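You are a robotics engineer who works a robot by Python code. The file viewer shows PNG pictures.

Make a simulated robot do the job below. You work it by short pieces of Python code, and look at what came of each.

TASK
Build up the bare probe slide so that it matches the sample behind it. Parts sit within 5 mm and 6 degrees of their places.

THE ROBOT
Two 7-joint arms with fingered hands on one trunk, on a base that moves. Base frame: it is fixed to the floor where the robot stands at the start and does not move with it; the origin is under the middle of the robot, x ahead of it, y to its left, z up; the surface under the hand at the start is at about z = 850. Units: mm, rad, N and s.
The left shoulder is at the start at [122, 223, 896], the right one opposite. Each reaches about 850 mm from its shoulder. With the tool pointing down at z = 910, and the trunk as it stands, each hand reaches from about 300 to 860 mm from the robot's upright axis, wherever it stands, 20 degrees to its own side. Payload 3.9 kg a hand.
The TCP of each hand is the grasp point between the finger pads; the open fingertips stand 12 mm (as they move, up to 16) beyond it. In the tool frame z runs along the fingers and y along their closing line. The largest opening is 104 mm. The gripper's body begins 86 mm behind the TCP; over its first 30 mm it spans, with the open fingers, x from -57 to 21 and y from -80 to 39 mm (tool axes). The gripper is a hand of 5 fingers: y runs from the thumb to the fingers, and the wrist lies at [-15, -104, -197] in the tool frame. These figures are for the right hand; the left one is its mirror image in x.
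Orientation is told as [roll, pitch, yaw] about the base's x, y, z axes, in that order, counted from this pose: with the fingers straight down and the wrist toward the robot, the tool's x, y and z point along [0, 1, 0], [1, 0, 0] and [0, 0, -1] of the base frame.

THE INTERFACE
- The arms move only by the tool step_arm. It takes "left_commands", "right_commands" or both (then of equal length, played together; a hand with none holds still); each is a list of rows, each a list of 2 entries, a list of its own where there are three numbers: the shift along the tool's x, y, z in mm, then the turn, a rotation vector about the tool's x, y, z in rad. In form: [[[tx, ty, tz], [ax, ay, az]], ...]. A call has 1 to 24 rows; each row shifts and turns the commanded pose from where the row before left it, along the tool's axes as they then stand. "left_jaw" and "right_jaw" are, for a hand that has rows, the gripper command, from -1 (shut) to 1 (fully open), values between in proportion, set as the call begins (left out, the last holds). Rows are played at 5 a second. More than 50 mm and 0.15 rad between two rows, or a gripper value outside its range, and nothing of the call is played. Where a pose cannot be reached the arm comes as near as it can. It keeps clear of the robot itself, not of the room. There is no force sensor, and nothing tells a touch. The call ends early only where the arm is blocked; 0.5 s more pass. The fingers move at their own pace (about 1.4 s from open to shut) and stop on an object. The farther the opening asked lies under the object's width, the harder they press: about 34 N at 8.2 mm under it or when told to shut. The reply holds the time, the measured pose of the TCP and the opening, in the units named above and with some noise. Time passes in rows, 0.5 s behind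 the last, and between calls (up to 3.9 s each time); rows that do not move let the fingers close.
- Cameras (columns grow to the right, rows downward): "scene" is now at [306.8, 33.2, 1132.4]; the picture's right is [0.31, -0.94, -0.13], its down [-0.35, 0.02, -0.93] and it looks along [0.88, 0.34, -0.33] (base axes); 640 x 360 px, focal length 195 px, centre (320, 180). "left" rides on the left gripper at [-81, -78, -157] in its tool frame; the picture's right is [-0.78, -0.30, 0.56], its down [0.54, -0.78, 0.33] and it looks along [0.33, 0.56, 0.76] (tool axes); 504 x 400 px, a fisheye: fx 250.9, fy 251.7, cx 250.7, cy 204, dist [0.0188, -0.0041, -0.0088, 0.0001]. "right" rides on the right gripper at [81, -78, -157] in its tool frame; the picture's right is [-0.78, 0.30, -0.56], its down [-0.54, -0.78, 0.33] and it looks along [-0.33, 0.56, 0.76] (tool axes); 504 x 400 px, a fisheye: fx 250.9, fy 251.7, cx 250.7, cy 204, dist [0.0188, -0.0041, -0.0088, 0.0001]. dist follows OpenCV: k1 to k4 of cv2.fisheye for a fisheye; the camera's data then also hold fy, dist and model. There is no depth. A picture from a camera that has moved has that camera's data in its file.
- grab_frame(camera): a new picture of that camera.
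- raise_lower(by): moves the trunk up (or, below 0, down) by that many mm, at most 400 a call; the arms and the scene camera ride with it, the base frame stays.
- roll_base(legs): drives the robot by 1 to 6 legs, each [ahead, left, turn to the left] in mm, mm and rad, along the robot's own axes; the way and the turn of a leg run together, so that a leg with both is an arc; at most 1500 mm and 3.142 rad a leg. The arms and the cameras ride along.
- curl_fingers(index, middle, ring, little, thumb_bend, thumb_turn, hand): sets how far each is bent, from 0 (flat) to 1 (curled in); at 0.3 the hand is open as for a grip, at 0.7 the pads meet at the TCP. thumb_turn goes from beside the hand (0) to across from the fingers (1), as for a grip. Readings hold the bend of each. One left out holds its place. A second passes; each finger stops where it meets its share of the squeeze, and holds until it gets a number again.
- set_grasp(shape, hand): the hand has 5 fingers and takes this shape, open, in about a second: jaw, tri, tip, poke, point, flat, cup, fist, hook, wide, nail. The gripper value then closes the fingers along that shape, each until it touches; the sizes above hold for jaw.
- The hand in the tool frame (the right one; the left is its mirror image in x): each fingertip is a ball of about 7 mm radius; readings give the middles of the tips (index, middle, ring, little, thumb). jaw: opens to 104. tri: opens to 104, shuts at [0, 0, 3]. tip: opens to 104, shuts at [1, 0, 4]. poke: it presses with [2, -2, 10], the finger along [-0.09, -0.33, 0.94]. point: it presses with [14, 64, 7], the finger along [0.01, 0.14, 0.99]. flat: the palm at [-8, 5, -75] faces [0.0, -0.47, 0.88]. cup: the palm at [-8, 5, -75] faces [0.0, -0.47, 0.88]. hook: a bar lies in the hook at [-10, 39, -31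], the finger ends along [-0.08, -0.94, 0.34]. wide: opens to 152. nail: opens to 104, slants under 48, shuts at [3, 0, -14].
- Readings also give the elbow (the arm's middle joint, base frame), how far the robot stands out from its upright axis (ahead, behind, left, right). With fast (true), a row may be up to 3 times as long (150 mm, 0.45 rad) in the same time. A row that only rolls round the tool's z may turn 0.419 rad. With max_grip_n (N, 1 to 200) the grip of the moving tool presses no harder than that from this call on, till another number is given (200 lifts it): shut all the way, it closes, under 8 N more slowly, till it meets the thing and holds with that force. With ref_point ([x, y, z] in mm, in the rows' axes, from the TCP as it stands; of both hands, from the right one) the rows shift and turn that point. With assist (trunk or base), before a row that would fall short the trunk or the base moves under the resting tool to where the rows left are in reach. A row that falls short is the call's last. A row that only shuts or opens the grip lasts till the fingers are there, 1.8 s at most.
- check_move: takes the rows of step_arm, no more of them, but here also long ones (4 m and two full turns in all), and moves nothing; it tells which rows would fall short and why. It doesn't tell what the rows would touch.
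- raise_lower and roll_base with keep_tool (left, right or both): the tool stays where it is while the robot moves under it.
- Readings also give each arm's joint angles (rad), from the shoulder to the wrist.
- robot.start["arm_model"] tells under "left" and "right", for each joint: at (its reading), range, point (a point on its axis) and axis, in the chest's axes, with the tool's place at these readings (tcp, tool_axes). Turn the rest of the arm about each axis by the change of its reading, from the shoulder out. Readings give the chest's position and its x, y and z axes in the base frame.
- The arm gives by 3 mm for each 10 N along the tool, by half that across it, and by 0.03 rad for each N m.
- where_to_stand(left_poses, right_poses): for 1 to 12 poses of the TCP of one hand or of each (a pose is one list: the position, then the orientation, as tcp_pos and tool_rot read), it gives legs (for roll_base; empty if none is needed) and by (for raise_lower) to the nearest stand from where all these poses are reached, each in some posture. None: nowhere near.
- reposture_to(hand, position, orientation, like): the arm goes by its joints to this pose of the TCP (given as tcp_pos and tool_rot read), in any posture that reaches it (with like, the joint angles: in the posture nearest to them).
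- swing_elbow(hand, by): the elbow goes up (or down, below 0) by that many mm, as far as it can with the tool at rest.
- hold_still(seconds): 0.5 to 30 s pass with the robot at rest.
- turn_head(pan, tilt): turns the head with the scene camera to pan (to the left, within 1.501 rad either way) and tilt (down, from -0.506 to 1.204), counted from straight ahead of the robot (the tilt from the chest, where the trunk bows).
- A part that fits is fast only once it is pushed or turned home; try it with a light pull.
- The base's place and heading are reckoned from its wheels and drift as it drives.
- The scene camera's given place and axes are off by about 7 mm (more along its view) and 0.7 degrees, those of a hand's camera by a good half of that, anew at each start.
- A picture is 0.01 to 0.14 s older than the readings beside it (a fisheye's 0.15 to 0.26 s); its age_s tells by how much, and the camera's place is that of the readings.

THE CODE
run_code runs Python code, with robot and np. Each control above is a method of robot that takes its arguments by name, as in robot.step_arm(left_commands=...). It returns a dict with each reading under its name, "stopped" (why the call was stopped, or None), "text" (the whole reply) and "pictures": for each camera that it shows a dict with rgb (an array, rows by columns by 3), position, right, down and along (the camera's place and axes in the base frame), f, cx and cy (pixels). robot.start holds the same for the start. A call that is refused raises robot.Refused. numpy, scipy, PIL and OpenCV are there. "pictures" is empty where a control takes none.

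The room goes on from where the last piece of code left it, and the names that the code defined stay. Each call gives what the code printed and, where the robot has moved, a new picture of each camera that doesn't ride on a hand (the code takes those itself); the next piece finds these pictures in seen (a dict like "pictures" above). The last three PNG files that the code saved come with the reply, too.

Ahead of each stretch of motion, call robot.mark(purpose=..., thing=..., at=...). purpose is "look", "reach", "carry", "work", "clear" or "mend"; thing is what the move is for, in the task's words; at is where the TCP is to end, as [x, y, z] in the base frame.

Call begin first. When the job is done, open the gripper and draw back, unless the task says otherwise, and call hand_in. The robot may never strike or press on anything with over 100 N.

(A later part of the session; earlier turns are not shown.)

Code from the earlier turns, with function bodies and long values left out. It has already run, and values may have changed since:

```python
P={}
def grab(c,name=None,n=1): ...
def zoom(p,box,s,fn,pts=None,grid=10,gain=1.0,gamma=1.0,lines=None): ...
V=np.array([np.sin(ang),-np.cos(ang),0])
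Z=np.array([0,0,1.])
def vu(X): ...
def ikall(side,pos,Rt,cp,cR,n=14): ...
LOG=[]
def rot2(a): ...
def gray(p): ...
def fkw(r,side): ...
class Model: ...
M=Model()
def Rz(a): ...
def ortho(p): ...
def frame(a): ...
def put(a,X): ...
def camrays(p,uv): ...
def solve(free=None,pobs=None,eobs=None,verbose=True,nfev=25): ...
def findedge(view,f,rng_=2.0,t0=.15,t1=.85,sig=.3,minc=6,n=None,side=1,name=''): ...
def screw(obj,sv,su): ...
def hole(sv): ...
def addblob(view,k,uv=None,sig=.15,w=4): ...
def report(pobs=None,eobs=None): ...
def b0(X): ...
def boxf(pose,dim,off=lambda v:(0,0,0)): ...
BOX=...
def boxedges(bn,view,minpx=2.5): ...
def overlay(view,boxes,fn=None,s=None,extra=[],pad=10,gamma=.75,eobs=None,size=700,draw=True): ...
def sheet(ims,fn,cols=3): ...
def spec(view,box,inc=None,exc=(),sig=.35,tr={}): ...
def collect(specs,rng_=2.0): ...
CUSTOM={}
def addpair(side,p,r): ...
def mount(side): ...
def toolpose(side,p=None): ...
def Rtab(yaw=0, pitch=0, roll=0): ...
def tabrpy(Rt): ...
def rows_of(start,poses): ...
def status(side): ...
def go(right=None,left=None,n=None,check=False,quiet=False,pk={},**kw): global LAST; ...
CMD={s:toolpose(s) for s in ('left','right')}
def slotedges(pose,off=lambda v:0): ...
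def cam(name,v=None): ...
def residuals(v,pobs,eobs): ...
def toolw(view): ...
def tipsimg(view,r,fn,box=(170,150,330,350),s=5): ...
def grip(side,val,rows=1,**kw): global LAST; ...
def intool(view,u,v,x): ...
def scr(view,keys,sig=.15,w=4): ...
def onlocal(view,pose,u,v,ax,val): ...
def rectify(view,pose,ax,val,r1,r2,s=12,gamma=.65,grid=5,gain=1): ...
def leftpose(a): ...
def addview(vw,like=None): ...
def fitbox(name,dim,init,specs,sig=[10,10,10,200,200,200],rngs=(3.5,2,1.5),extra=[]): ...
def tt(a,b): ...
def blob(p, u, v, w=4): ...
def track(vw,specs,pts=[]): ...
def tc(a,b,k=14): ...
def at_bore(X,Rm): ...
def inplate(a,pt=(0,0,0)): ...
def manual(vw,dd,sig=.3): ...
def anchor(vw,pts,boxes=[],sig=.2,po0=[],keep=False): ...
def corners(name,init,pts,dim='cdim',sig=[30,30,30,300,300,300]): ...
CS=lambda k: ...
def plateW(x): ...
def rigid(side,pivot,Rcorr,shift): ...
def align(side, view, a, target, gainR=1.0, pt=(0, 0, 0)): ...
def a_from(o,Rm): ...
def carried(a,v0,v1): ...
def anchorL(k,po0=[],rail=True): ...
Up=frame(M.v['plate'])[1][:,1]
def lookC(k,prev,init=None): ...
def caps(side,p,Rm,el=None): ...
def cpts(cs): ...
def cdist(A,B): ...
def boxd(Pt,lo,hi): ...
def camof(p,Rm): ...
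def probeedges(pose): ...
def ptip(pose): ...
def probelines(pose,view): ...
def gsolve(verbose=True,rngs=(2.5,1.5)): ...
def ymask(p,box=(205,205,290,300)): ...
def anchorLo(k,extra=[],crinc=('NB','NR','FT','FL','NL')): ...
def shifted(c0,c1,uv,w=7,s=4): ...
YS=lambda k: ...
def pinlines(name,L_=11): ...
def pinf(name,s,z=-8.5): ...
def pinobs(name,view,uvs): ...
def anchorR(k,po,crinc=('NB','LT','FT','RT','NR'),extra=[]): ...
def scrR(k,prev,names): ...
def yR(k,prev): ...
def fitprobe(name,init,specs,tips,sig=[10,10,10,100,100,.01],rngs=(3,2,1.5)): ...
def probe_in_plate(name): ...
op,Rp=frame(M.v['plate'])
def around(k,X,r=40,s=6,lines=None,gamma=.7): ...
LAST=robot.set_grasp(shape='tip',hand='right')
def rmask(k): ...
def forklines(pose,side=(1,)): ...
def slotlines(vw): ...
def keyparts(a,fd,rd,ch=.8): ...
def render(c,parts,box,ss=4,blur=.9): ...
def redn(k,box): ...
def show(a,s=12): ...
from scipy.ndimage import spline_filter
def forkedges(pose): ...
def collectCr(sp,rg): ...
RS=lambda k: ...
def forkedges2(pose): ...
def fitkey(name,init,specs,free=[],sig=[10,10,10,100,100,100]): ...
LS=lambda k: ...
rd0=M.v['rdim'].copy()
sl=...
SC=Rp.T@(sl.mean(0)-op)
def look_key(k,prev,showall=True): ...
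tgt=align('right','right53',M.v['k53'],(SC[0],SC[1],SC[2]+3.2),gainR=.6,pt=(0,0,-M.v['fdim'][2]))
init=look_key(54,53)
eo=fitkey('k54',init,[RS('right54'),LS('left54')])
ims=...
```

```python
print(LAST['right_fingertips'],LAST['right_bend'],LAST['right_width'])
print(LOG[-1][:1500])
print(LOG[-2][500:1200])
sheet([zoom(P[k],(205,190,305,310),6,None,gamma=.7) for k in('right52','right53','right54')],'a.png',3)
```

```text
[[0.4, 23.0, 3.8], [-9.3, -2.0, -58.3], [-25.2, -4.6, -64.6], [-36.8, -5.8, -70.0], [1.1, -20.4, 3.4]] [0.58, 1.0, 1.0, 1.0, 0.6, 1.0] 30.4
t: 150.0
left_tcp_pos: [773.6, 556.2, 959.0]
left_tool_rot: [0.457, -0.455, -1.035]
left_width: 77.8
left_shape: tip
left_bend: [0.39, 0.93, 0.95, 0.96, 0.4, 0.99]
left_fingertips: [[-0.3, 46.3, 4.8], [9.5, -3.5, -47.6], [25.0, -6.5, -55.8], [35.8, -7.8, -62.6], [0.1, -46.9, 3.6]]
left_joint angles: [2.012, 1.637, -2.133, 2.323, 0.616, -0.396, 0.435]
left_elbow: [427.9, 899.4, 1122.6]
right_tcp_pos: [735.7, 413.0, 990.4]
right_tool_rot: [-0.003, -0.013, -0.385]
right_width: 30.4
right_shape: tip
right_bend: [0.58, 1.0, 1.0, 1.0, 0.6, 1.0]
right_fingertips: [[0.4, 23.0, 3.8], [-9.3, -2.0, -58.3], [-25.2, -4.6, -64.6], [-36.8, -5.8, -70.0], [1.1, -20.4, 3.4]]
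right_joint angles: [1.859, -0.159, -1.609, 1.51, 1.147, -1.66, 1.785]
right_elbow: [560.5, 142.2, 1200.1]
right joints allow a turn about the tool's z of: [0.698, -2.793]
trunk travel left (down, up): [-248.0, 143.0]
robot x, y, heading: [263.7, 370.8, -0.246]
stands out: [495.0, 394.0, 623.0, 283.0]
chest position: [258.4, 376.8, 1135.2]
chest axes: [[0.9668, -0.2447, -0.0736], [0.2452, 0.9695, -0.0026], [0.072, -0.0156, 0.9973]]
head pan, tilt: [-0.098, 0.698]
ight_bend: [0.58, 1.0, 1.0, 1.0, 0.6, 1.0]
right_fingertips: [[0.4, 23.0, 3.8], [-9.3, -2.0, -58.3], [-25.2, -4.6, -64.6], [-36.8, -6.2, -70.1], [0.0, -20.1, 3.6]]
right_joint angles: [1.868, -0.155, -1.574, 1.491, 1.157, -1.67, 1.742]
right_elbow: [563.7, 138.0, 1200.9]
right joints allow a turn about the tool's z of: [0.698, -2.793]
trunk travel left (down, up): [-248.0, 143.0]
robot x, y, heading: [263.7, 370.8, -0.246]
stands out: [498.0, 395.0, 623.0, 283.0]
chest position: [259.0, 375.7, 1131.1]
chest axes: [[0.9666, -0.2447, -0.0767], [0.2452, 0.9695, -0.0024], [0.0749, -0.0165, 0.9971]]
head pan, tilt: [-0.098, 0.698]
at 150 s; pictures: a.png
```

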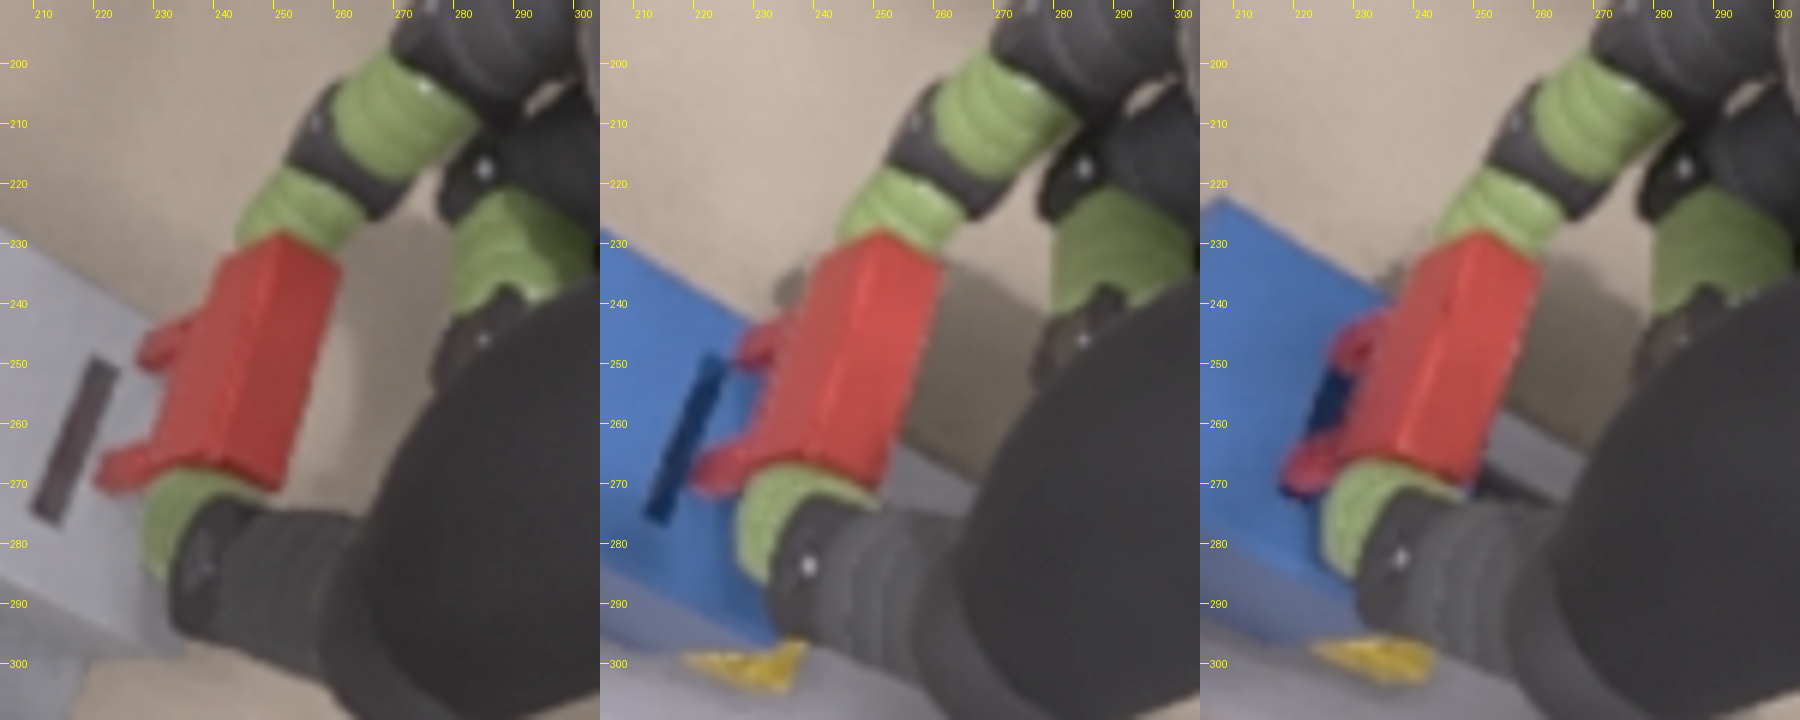

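```python
print(list(CUSTOM['slotr']('right54').keys()))
for vw,tr in (('right43',{}),('right47',{}),('right53',{}),('left48',{}),('left53',{}),('right54',{'L':(.33,.62)})):
    if vw=='left48': anchorLo(48,crinc=('NB','NR','NL'))
    ks=list(CUSTOM['slotr'](vw).keys())
    eo_=collect([(vw,'slotr',None,(),.3,{k:(.35,.62) for k in ks} if vw=='right54' else {})],1.8)
    print(vw,[(o['name'],np.round(o['offs'],2).tolist()) for o in eo_])
for k,(f,_) in CUSTOM['slotr']('right54').items(): print(k,[(Rp.T@(x-op)).round(2) for x in f(M.v)])
po=manual('right54',scrR(54,53,['pFL','pNL']),.25)
po,eo_=anchor('right54',[],[('plate',('NT','LT'),{}),('cr',('FT','NB','FL','NL'),{'FT':(.6,.95),'NB':(.3,.9),'FL':(.1,.5)})],po0=po); report(po,eo_)
overlay('right54',['cr'],'b.png',eobs=eo_,size=1000,extra=slotlines('right54'),pad=35)
```

```text
['R', 'L', 'N', 'F']
right43 [('slotrR', [-0.23, -0.23, -0.18]), ('slotrL', [0.08, -0.0, -0.03]), ('slotrN', [0.81]), ('slotrF', [1.13])]
right47 [('slotrR', [-0.48, -0.32]), ('slotrL', [-0.19, -0.21]), ('slotrN', [0.96]), ('slotrF', [1.33])]
right53 [('slotrR', [-0.42, -0.23]), ('slotrL', [-0.36, -0.22]), ('slotrN', [-0.01]), ('slotrF', [0.45])]
left48 [ 0.5   1.13 -1.43 -0.61  0.86  0.03] rms 0.37 27
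left48 [('slotrR', [0.14, 0.2]), ('slotrL', [0.32, 0.22]), ('slotrN', [0.5]), ('slotrF', [0.39])]
left53 [('slotrR', [0.17, 0.01]), ('slotrL', [0.19, 0.07]), ('slotrN', [0.27])]
right54 [('slotrR', [1.65]), ('slotrL', [0.22]), ('slotrN', [0.59])]
R [array([-14.88,  35.05,  51.79]), array([13.91, 34.87, 51.64])]
L [array([-14.86,  39.68,  51.8 ]), array([13.94, 39.5 , 51.65])]
N [array([-14.88,  35.05,  51.79]), array([-14.86,  39.68,  51.8 ])]
F [array([13.91, 34.87, 51.64]), array([13.94, 39.5 , 51.65])]
right54 [-1.   -0.21 -0.03 -0.58 -0.87  0.51] rms 0.29 13

right54: pFL [-0.1  0.1] pNL [-0.3 -0. ] crNB [-0.2 -0.3  0.2] crFT [-0.1 -0. ] crNL [0.5 0.2] crFL [-0.8 -0.1]
at 150 s; pictures: b.png
```

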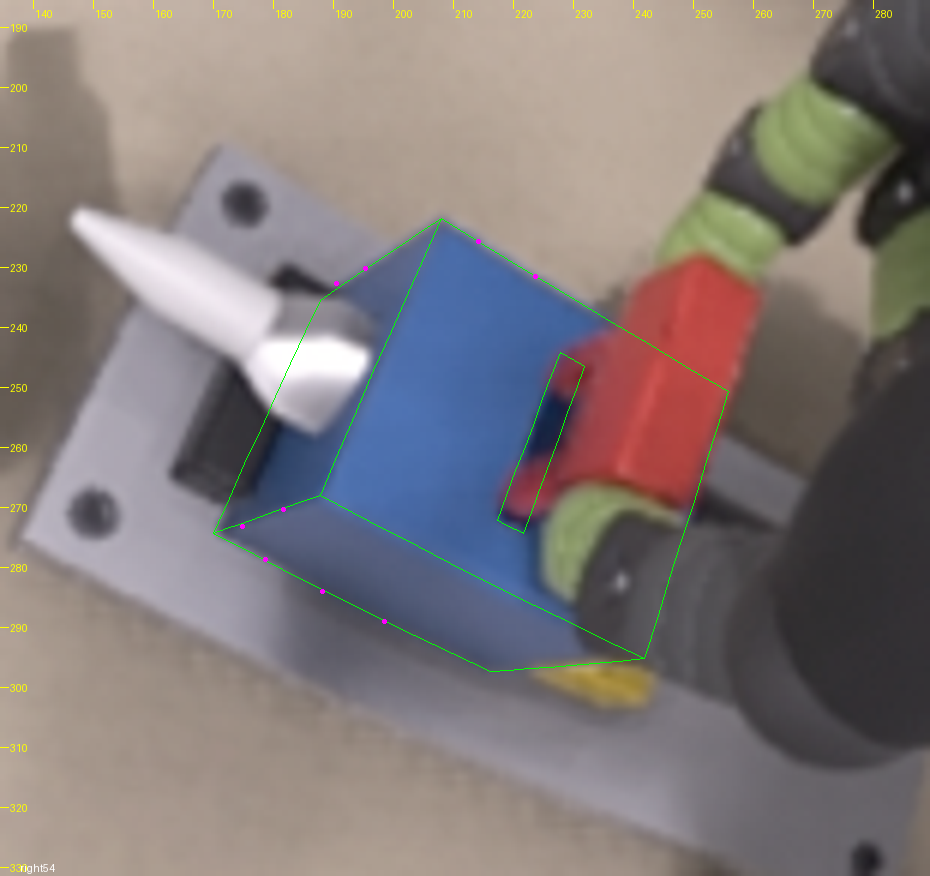

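```python
tgt=align('right','right54',M.v['k54'],(-0.1,37.4,53.9),gainR=.8,pt=(0,0,-M.v['fdim'][2]))
print(vu(tgt[0]-CMD['right'][0]),tabrpy(tgt[1]))
go(right=[tgt],n=2); print(LAST['right_fingertips'])
init=look_key(55,54); print('pred',inplate(init),inplate(init,(0,0,-M.v['fdim'][2]))[0])
eo=fitkey('k55',init,[RS('right55'),LS('left55')])
def keysheet(k,eo):
    vs=('right%d'%k,'left%d'%k); n='k%d'%k
    ims=[overlay(v,[n],extra=forklines(n)+slotlines(v),eobs=eo,size=750,pad=8,draw=d) for d in(True,False) for v in vs]
    sheet(ims,'a.png',2)
keysheet(55,eo)
```

```text
[ 0.3  -2.14  0.3 ] [-0.91 -1.64  0.81]
right at [537.   647.85 988.26] [-1.04 -1.54  1.09] | off cmd [-0.97  0.55 -1.3 ] mrad [-2.39  1.66  4.89] w 30.4
[[0.4, 23.0, 3.8], [-9.3, -2.0, -58.3], [-25.2, -4.6, -64.6], [-36.8, -5.8, -70.0], [1.1, -20.4, 3.4]]
left55 [ 0.61  1.06 -1.28 -0.61  0.61 -0.16] rms 0.4 27
right55 [-0.36 -2.04 -0.36 -0.76  0.33  3.53] rms 0.41 16
pred (array([ 0.5 , 38.25, 79.97]), array([ 0.15, -0.12, -0.57])) [ 0.56 38.32 53.11]

right55: k55RT [-0.1 -0.2] k55LB [0.2] k55FT [0.2 0. ] k55FL [0.2] fk55Fo [-0.2] fk55Fi [0.6] fk55Ni [0.3] fk55No [-0.5] fk55Fb [-0.] fk55Nb [-0.1] fk55notch [-0.] 
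left55: k55FL [-0.1 -0.1] fk55Fo [-0.1 -0.1] fk55Fi [-0.1] fk55Ni [0.2 0.1] fk55No [-0.1 -0.2] fk55Fb [-0.2] fk55Nb [0.3] fk55hLB [ 0.3 -0.2] fk55hRT [0.4] 
(array([ 0.31, 37.82, 80.34]), array([0.29, 0.12, 0.63])) tip [ 0.26 37.96 53.49] sd [ 0.2   0.15  0.18  8.19  6.06 10.61]
at 151 s; pictures: scene, a.png
```

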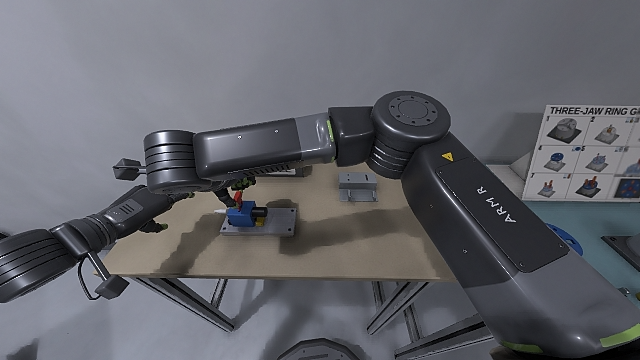

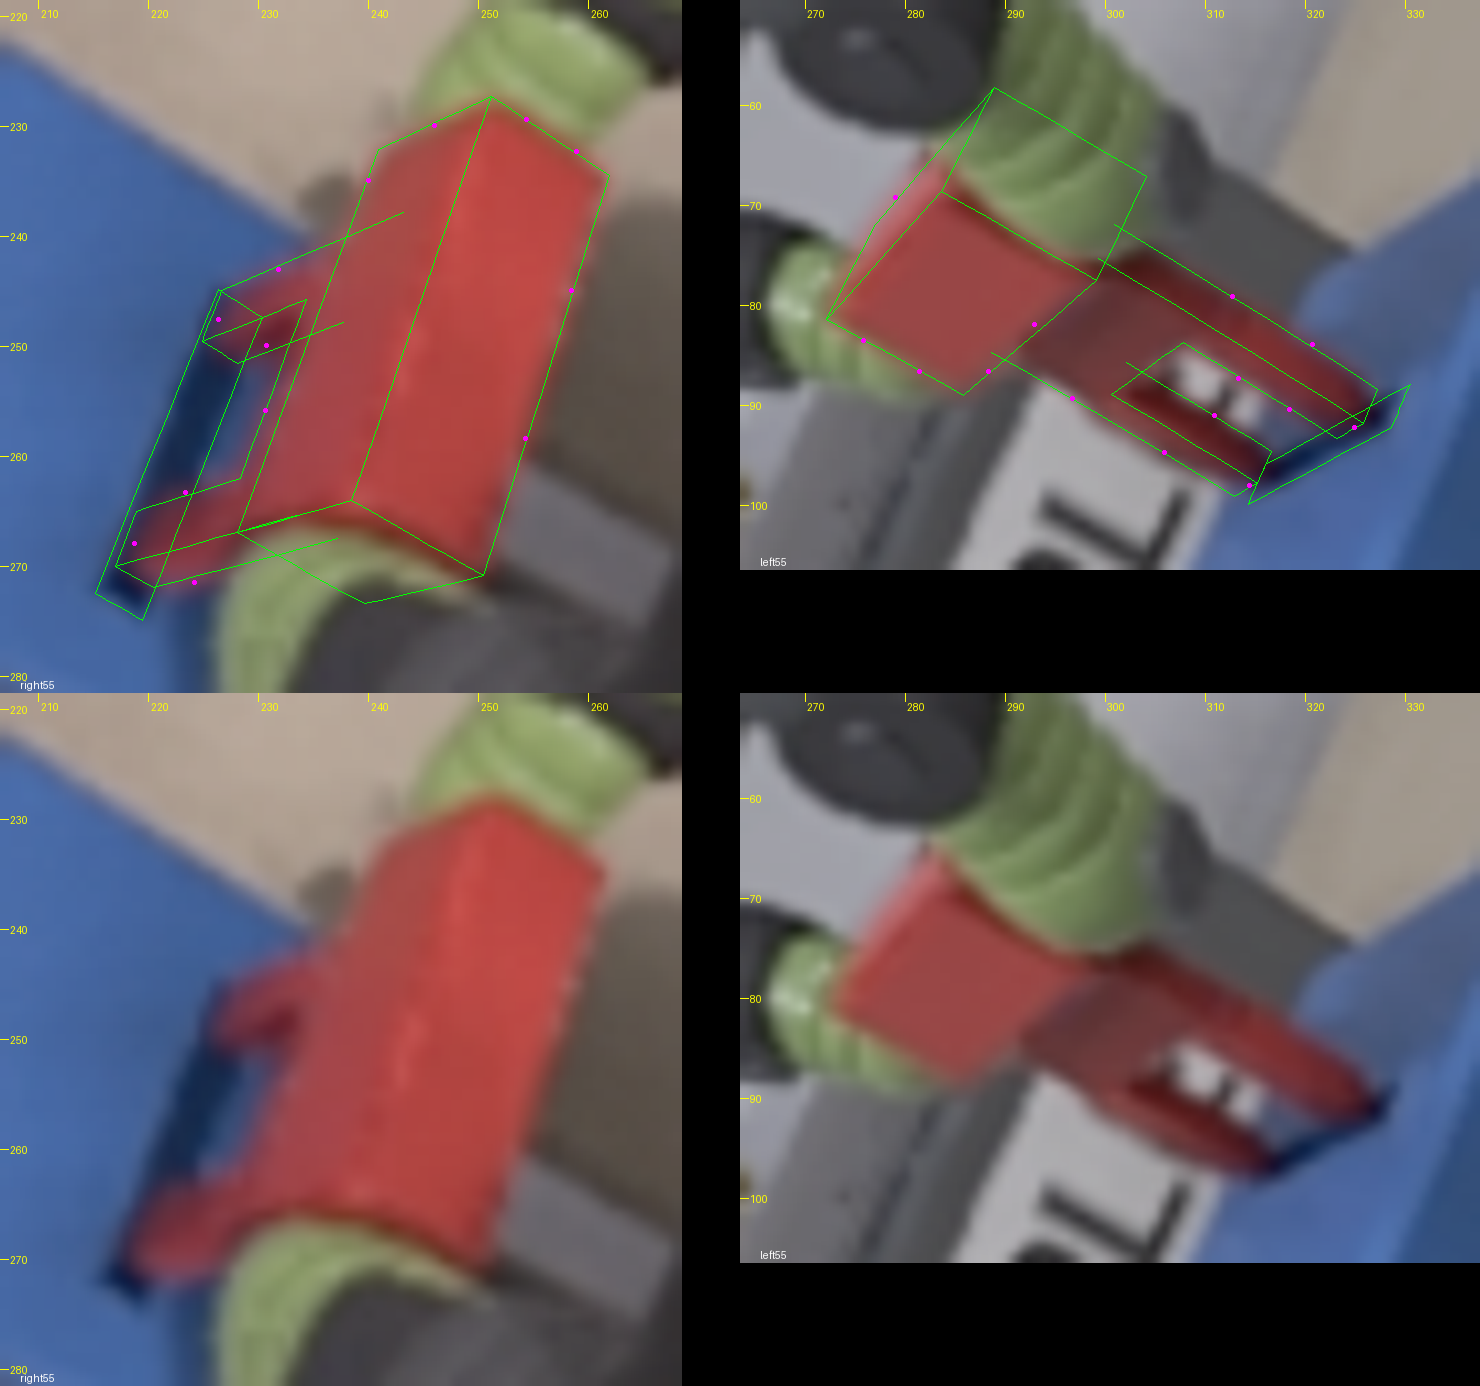

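```python
t1=align('right','right55',M.v['k55'],(-0.15,37.35,53.0),gainR=.7,pt=(0,0,-M.v['fdim'][2]))
print(vu(t1[0]-CMD['right'][0]),tabrpy(t1[1]))
go(right=[t1,(t1[0]-Z*7,t1[1])],n=5,pk=dict(blend=.5)); print(LAST['right_fingertips'])
init=look_key(56,55); print('pred',inplate(init),inplate(init,(0,0,-M.v['fdim'][2]))[0])
RS2=lambda k:(k,('RT','FT','FL','LB'),('notch','Ni'),{'Ni':(.1,.4),'LB':(.86,.97),'notch':(.15,.6)})
LS2=lambda k:(k,('FL',),('Fo','No','hLB','hRT'),{'Fo':(.15,.6),'No':(.2,.6),'hLB':(.25,.9),'hRT':(.55,.95)})
eo=fitkey('k56',init,[RS2('right56'),LS2('left56')],sig=[3,3,3,30,30,30])
keysheet(56,eo)
```

```text
[-0.47 -0.46 -0.48] [-1.11 -1.72  0.37]
right at [538.43 648.21 987.35] [-0.87 -1.85  0.35] | off cmd [0.94 1.37 5.27] mrad [ 4.33 -2.32 -0.31] w 31.6
[[0.9, 24.2, 3.1], [-9.3, -2.0, -58.3], [-25.2, -4.6, -64.6], [-36.8, -5.8, -70.0], [0.3, -19.4, 1.6]]
left56 [ 1.24  0.47 -0.7  -0.61  0.87  0.08] rms 0.39 26
right56 [ 0.21  0.66  0.3  -0.55 -0.37 -1.94] rms 0.5 16
pred (array([ 0.34, 36.  , 78.38]), array([ 0.32, -0.07,  0.14])) [ 0.38 36.15 51.53]

right56: k56RT [ 0.  -0.1] k56LB [0.3] k56FT [-0.1 -0.1] k56FL [0.4] fk56Ni [0.1] fk56notch [0.2] 
left56: k56FL [-0.3 -0.2] fk56Fo [-0.2  0.3] fk56No [ 0.2 -0.1] fk56hLB [ 0.3 -1. ] fk56hRT [0.2] 
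(array([ 1.11, 36.15, 79.97]), array([-0.17, -0.16,  0.82])) tip [ 1.18 36.07 53.12] sd [ 0.25  0.18  0.24 10.77 10.5  16.32]
at 152 s; pictures: scene, a.png
```

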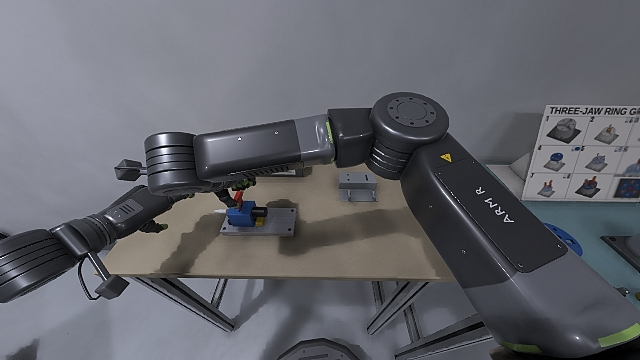

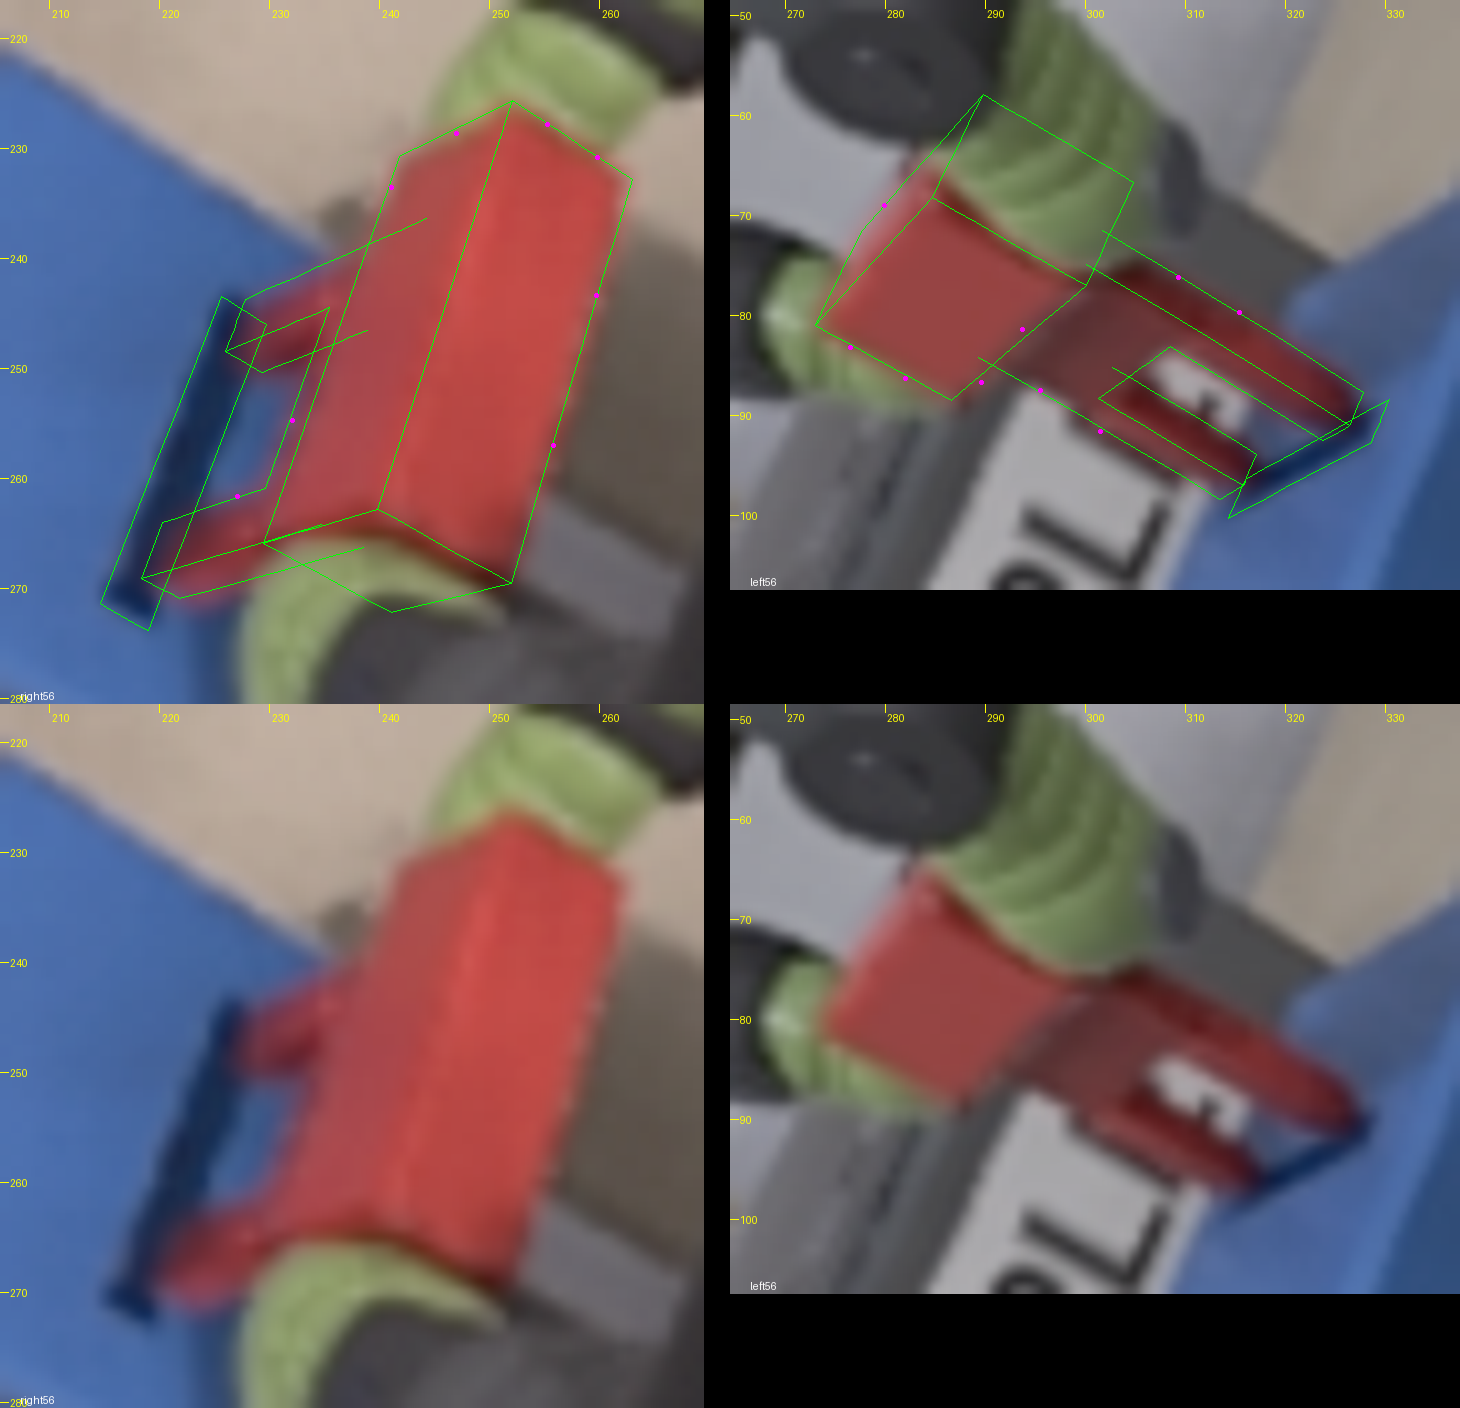

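```python
M.v['fdim'][2]=28.0
p0,R0c=CMD['right']
robot.mark(purpose='mend',thing='red key',at=[float(x) for x in p0+Z*3.5+Up*1.3-V*1.2])
go(right=[(p0+Z*3.8,R0c),(p0+Z*3.8+Up*1.3-V*1.2,R0c)],n=3,pk=dict(blend=.5)); print(LAST['right_fingertips'])
init=look_key(57,56); print('pred',inplate(init),inplate(init,(0,0,-M.v['fdim'][2]))[0])
eo=fitkey('k57',init,[RS2('right57'),LS2('left57')],sig=[3,3,3,30,30,30])
keysheet(57,eo)
```

```text
right at [536.72 647.41 988.77] [-1.03 -1.7   0.39] | off cmd [ 0.42 -0.73  2.89] mrad [1.39 0.43 0.3 ] w 31.8
[[0.9, 24.2, 3.1], [-9.3, -2.0, -58.3], [-25.2, -4.6, -64.6], [-36.8, -5.8, -70.0], [0.3, -19.4, 1.6]]
left57 [ 0.54  0.65 -1.39 -0.17  1.05 -1.09] rms 0.34 28
right57 [-0.36 -0.39  1.32  0.92 -0.34 -0.93] rms 0.42 16
pred (array([ 0.84, 36.14, 80.7 ]), array([-0.28, -0.09,  0.87])) [ 0.89 36.   52.7 ]

right57: k57RT [ 0.2 -0. ] k57LB [0.3] k57FT [-0.1] k57FL [0.4] fk57Ni [0.1] fk57notch [-0.] 
left57: k57FL [-0.3 -0.3] fk57Fo [-0.1  0.2] fk57No [ 0.2 -0.2] fk57hLB [ 0.2 -0.7] fk57hRT [0.1] 
(array([ 1.19, 35.76, 80.05]), array([0.63, 0.1 , 1.69])) tip [ 1.14 36.07 52.05] sd [ 0.27  0.18  0.23 11.06 10.64 16.17]
at 153 s; pictures: scene, a.png
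```

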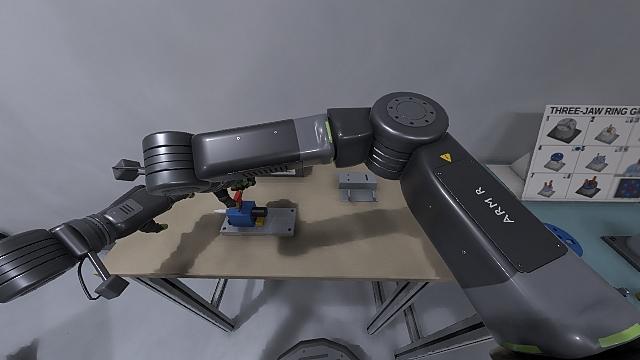

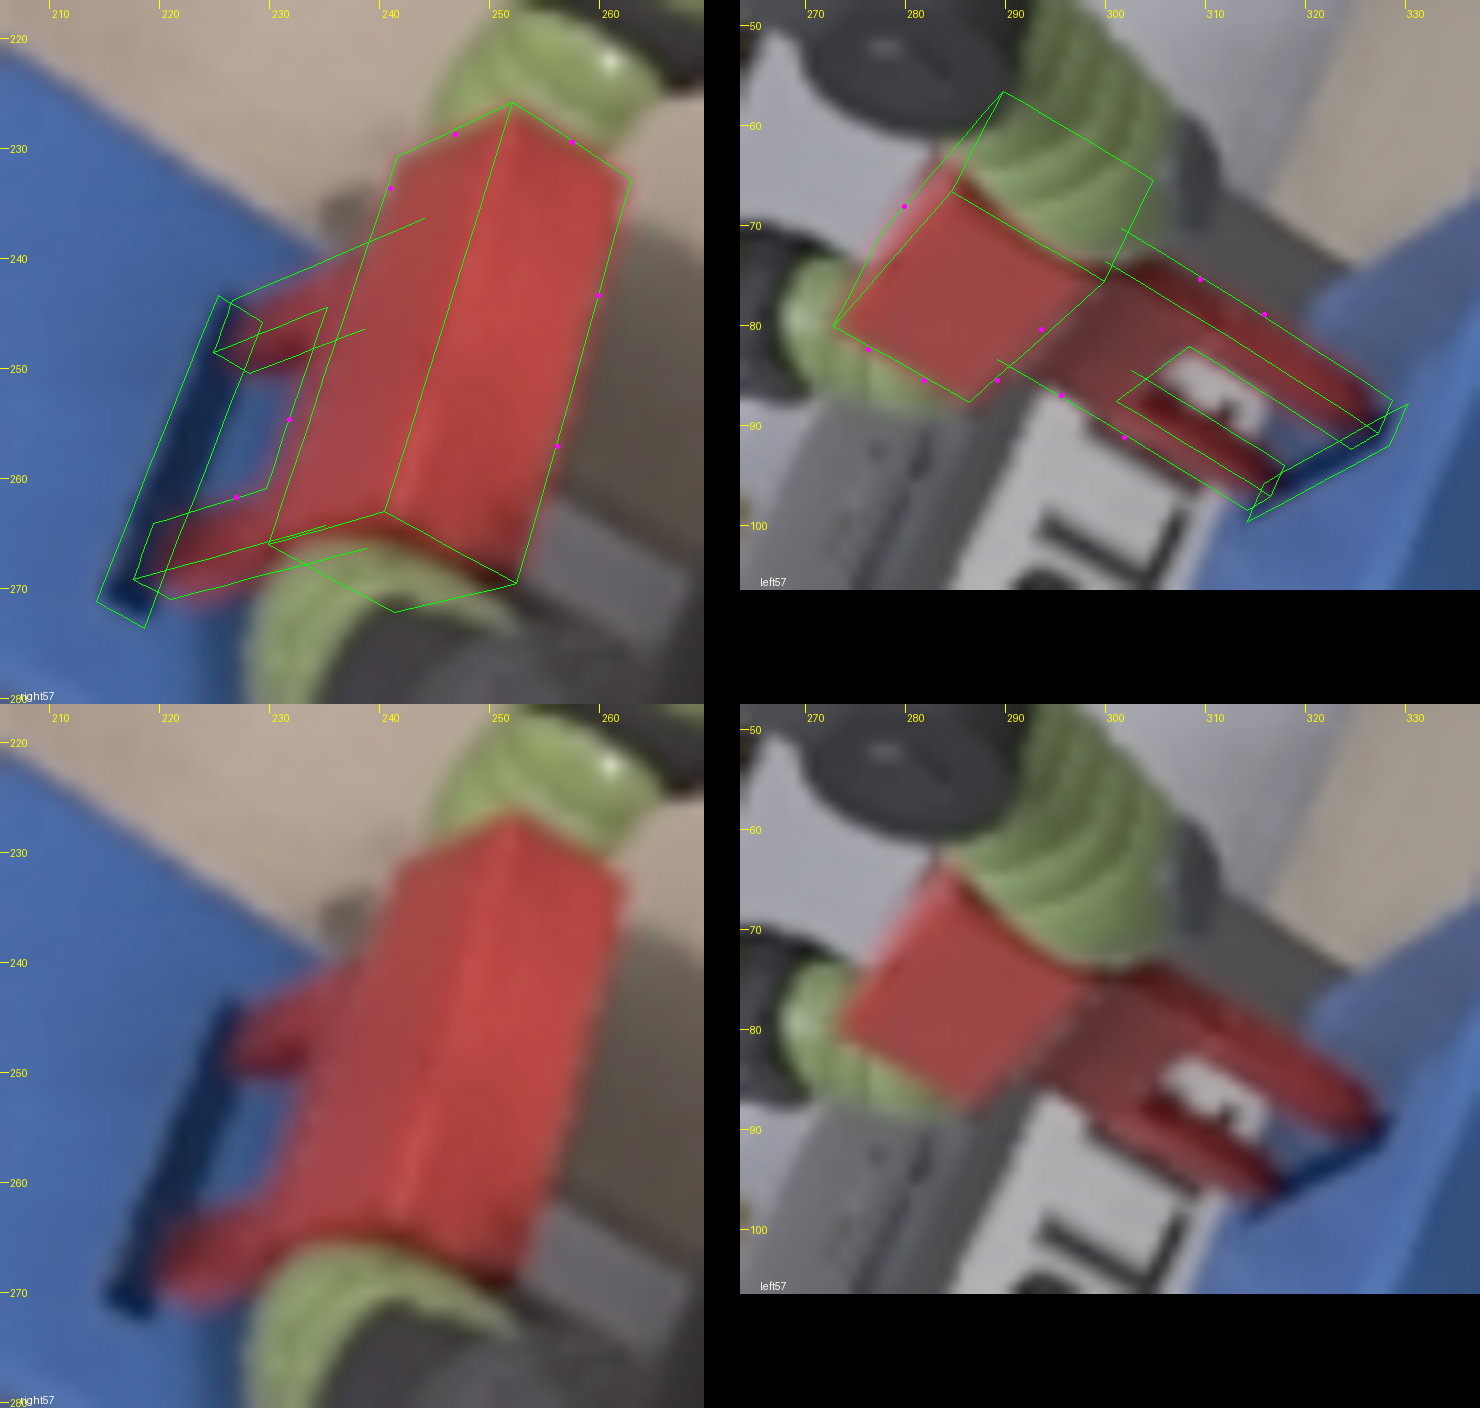

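```python
p0,R0c=CMD['right']
Rn=Rz(np.radians(-1.3))@R0c
go(right=[(p0+Z*1.5+Up*.4-V*.3,R0c),(p0+Z*1.5+Up*1.5-V*1.0,Rn)],n=2,pk=dict(blend=.5)); print(LAST['right_fingertips'])
init=look_key(58,57); print('pred',inplate(init),inplate(init,(0,0,-M.v['fdim'][2]))[0])
eo=fitkey('k58',init,[RS2('right58'),LS2('left58')],sig=[3,3,3,30,30,30])
keysheet(58,eo)
```

```text
right at [536.96 650.52 987.02] [-1.07 -1.69 -0.83] | off cmd [ 1.66  0.88 -0.36] mrad [0.7  0.55 1.78] w 31.1
[[0.9, 24.2, 3.1], [-9.3, -2.0, -58.3], [-25.2, -4.6, -64.6], [-36.8, -5.8, -70.0], [0.3, -19.4, 1.6]]
left58 [ 0.52  0.69 -1.42 -0.48  0.61 -0.91] rms 0.38 27
right58 [-0.29  1.06 -0.11 -1.85 -0.64 -0.69] rms 0.65 15
pred (array([-0.98, 38.28, 78.74]), array([0.57, 0.23, 0.38])) [-1.09 38.56 50.74]

right58: k58RT [-0.  -0.1] k58LB [0.1] k58FT [-0.1 -0. ] k58FL [0.3] fk58Ni [0.3] fk58notch [0.3] 
left58: k58FL [-0.3 -0.2] fk58Fo [-0.3  0.1] fk58No [ 0.1 -0.1] fk58hLB [ 0.3 -0.6] fk58hRT [0.1] 
(array([-1.35, 38.03, 78.45]), array([-1.03, -0.21,  0.34])) tip [-1.25 37.52 50.45] sd [ 0.24  0.19  0.24 10.57 10.36 16.17]
at 154 s; pictures: scene, a.png
```

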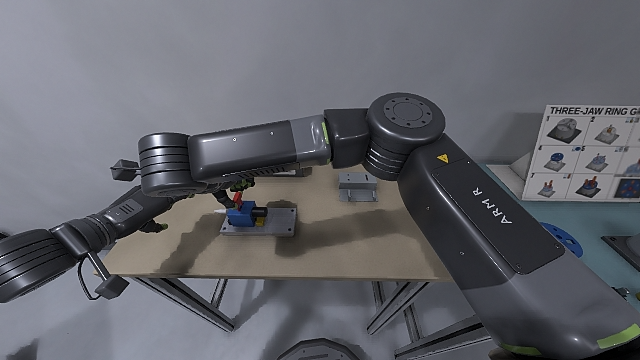

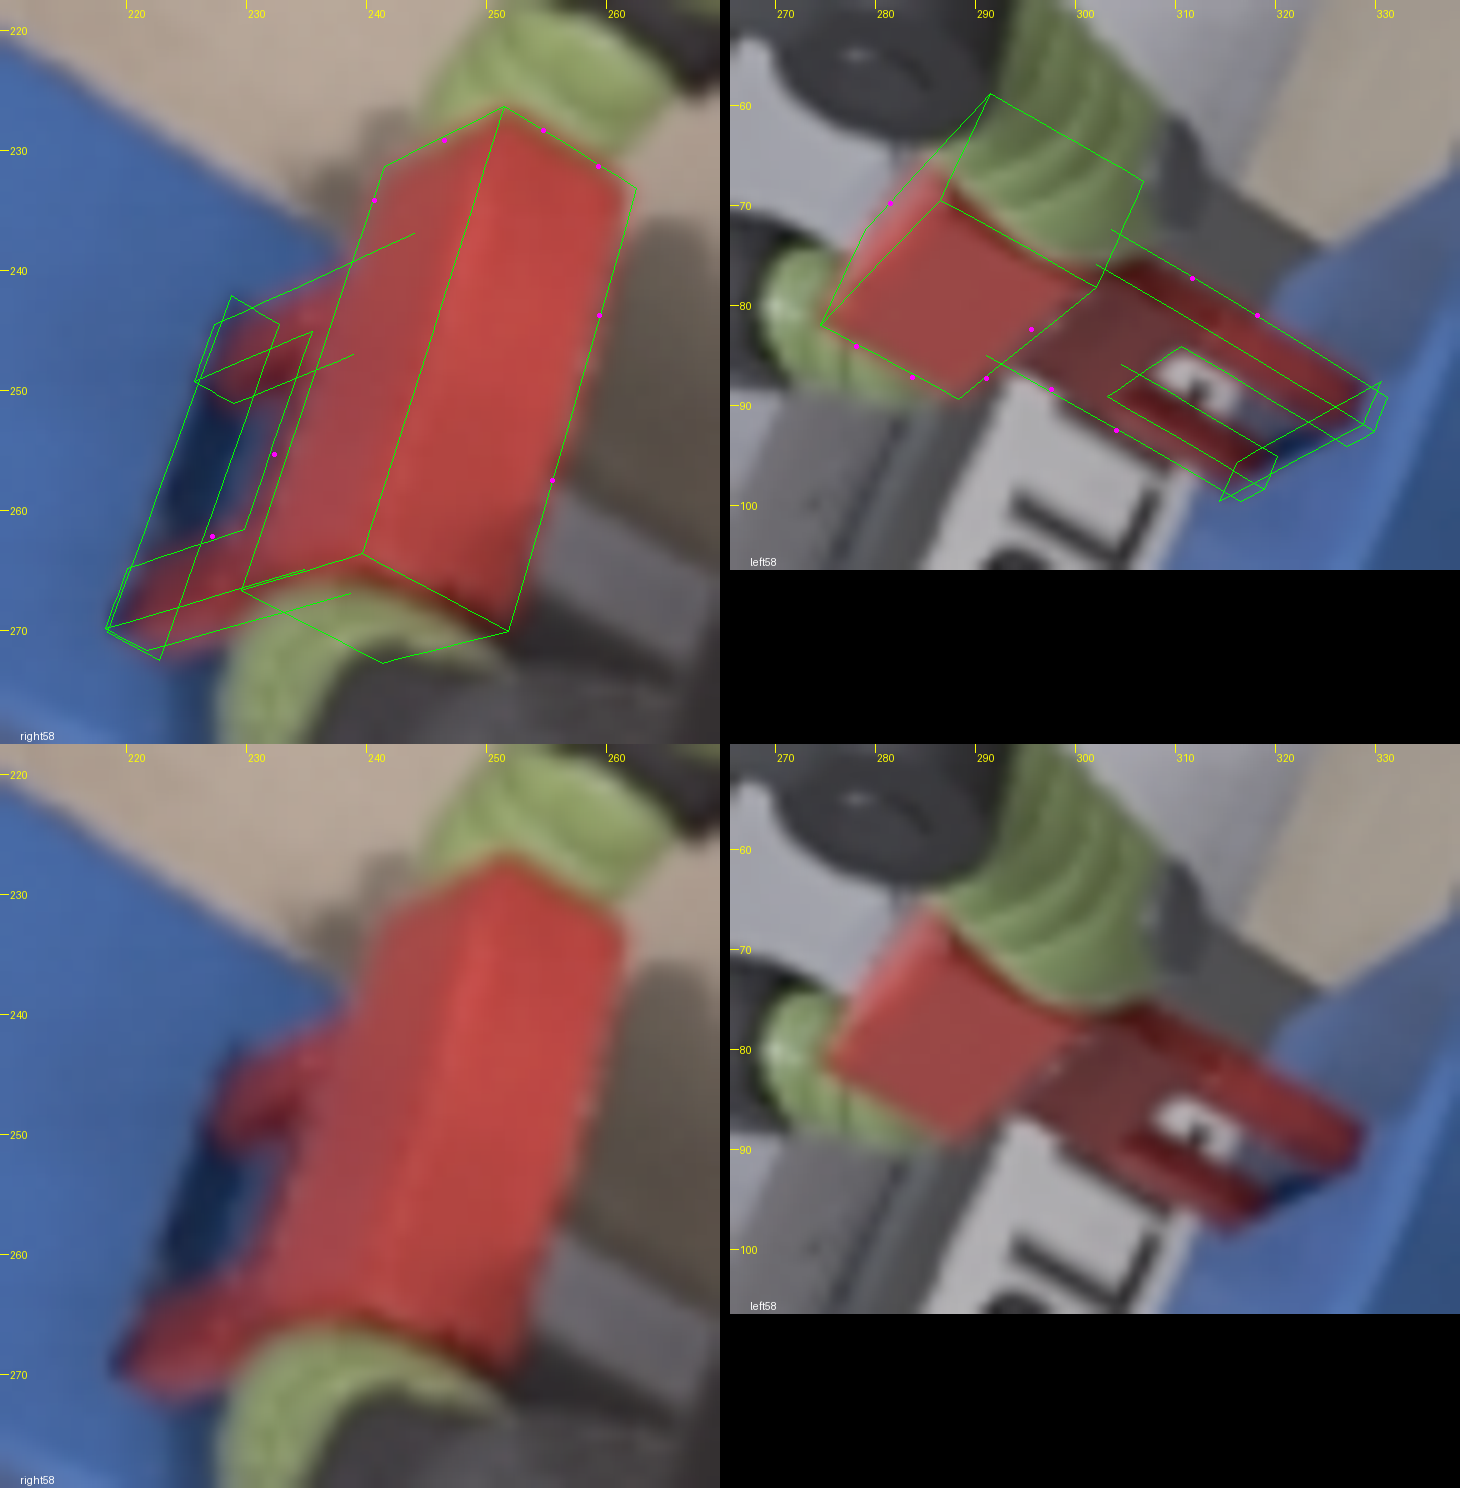

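```python
p0,R0c=CMD['right']
robot.mark(purpose='work',thing='red key',at=[float(x) for x in p0-Z*25])
go(right=[(p0-Z*7.5+V*.5,R0c)],n=4); print(LAST['right_fingertips'])
e=np.array(LAST['right_tcp_pos'])-CMD['right'][0]; print('lag',e[2])
init=look_key(59,58); print('pred',inplate(init),inplate(init,(0,0,-M.v['fdim'][2]))[0])
LS3=lambda k:(k,('FL',),('Fo','No','hLB','hRT'),{'Fo':(.15,.45),'No':(.2,.45),'hLB':(.25,.9),'hRT':(.55,.95)})
eo=fitkey('k59',init,[RS2('right59'),LS3('left59')],sig=[3,3,3,30,30,30])
keysheet(59,eo)
```

```text
right at [537.38 650.44 980.25] [-1.18 -1.67 -0.93] | off cmd [1.58 0.8  0.37] mrad [-1.19  0.86  0.01] w 31.1
[[0.9, 24.2, 3.1], [-9.3, -2.0, -58.3], [-25.2, -4.6, -64.6], [-36.8, -5.8, -70.0], [0.3, -19.4, 1.6]]
lag -0.18053030412909266
left59 [ 0.51  0.48 -1.26 -0.11  0.76 -0.66] rms 0.39 27
right59 [-0.21  0.49 -0.18 -0.03 -0.88 -1.57] rms 0.61 16
pred (array([-0.2 , 38.36, 72.05]), array([-1.13, -0.24,  0.34])) [-0.08 37.81 44.05]

right59: k59RT [-0.1 -0.1 -0.3] k59LB [-0.2] k59FT [-0.1  0. ] k59FL [0.2] fk59Ni [0.7] fk59notch [0.4] 
left59: k59FL [0.1 0.1] fk59Fo [-0.] fk59No [-0.1] fk59hLB [ 0.5 -0.4] fk59hRT [0.2] 
(array([-0.29, 38.18, 72.27]), array([-1.91, -1.69,  0.12])) tip [ 0.54 37.24 44.3 ] sd [ 0.27  0.21  0.27 11.93 10.88 17.5 ]
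at 155 s; pictures: scene, a.png
```

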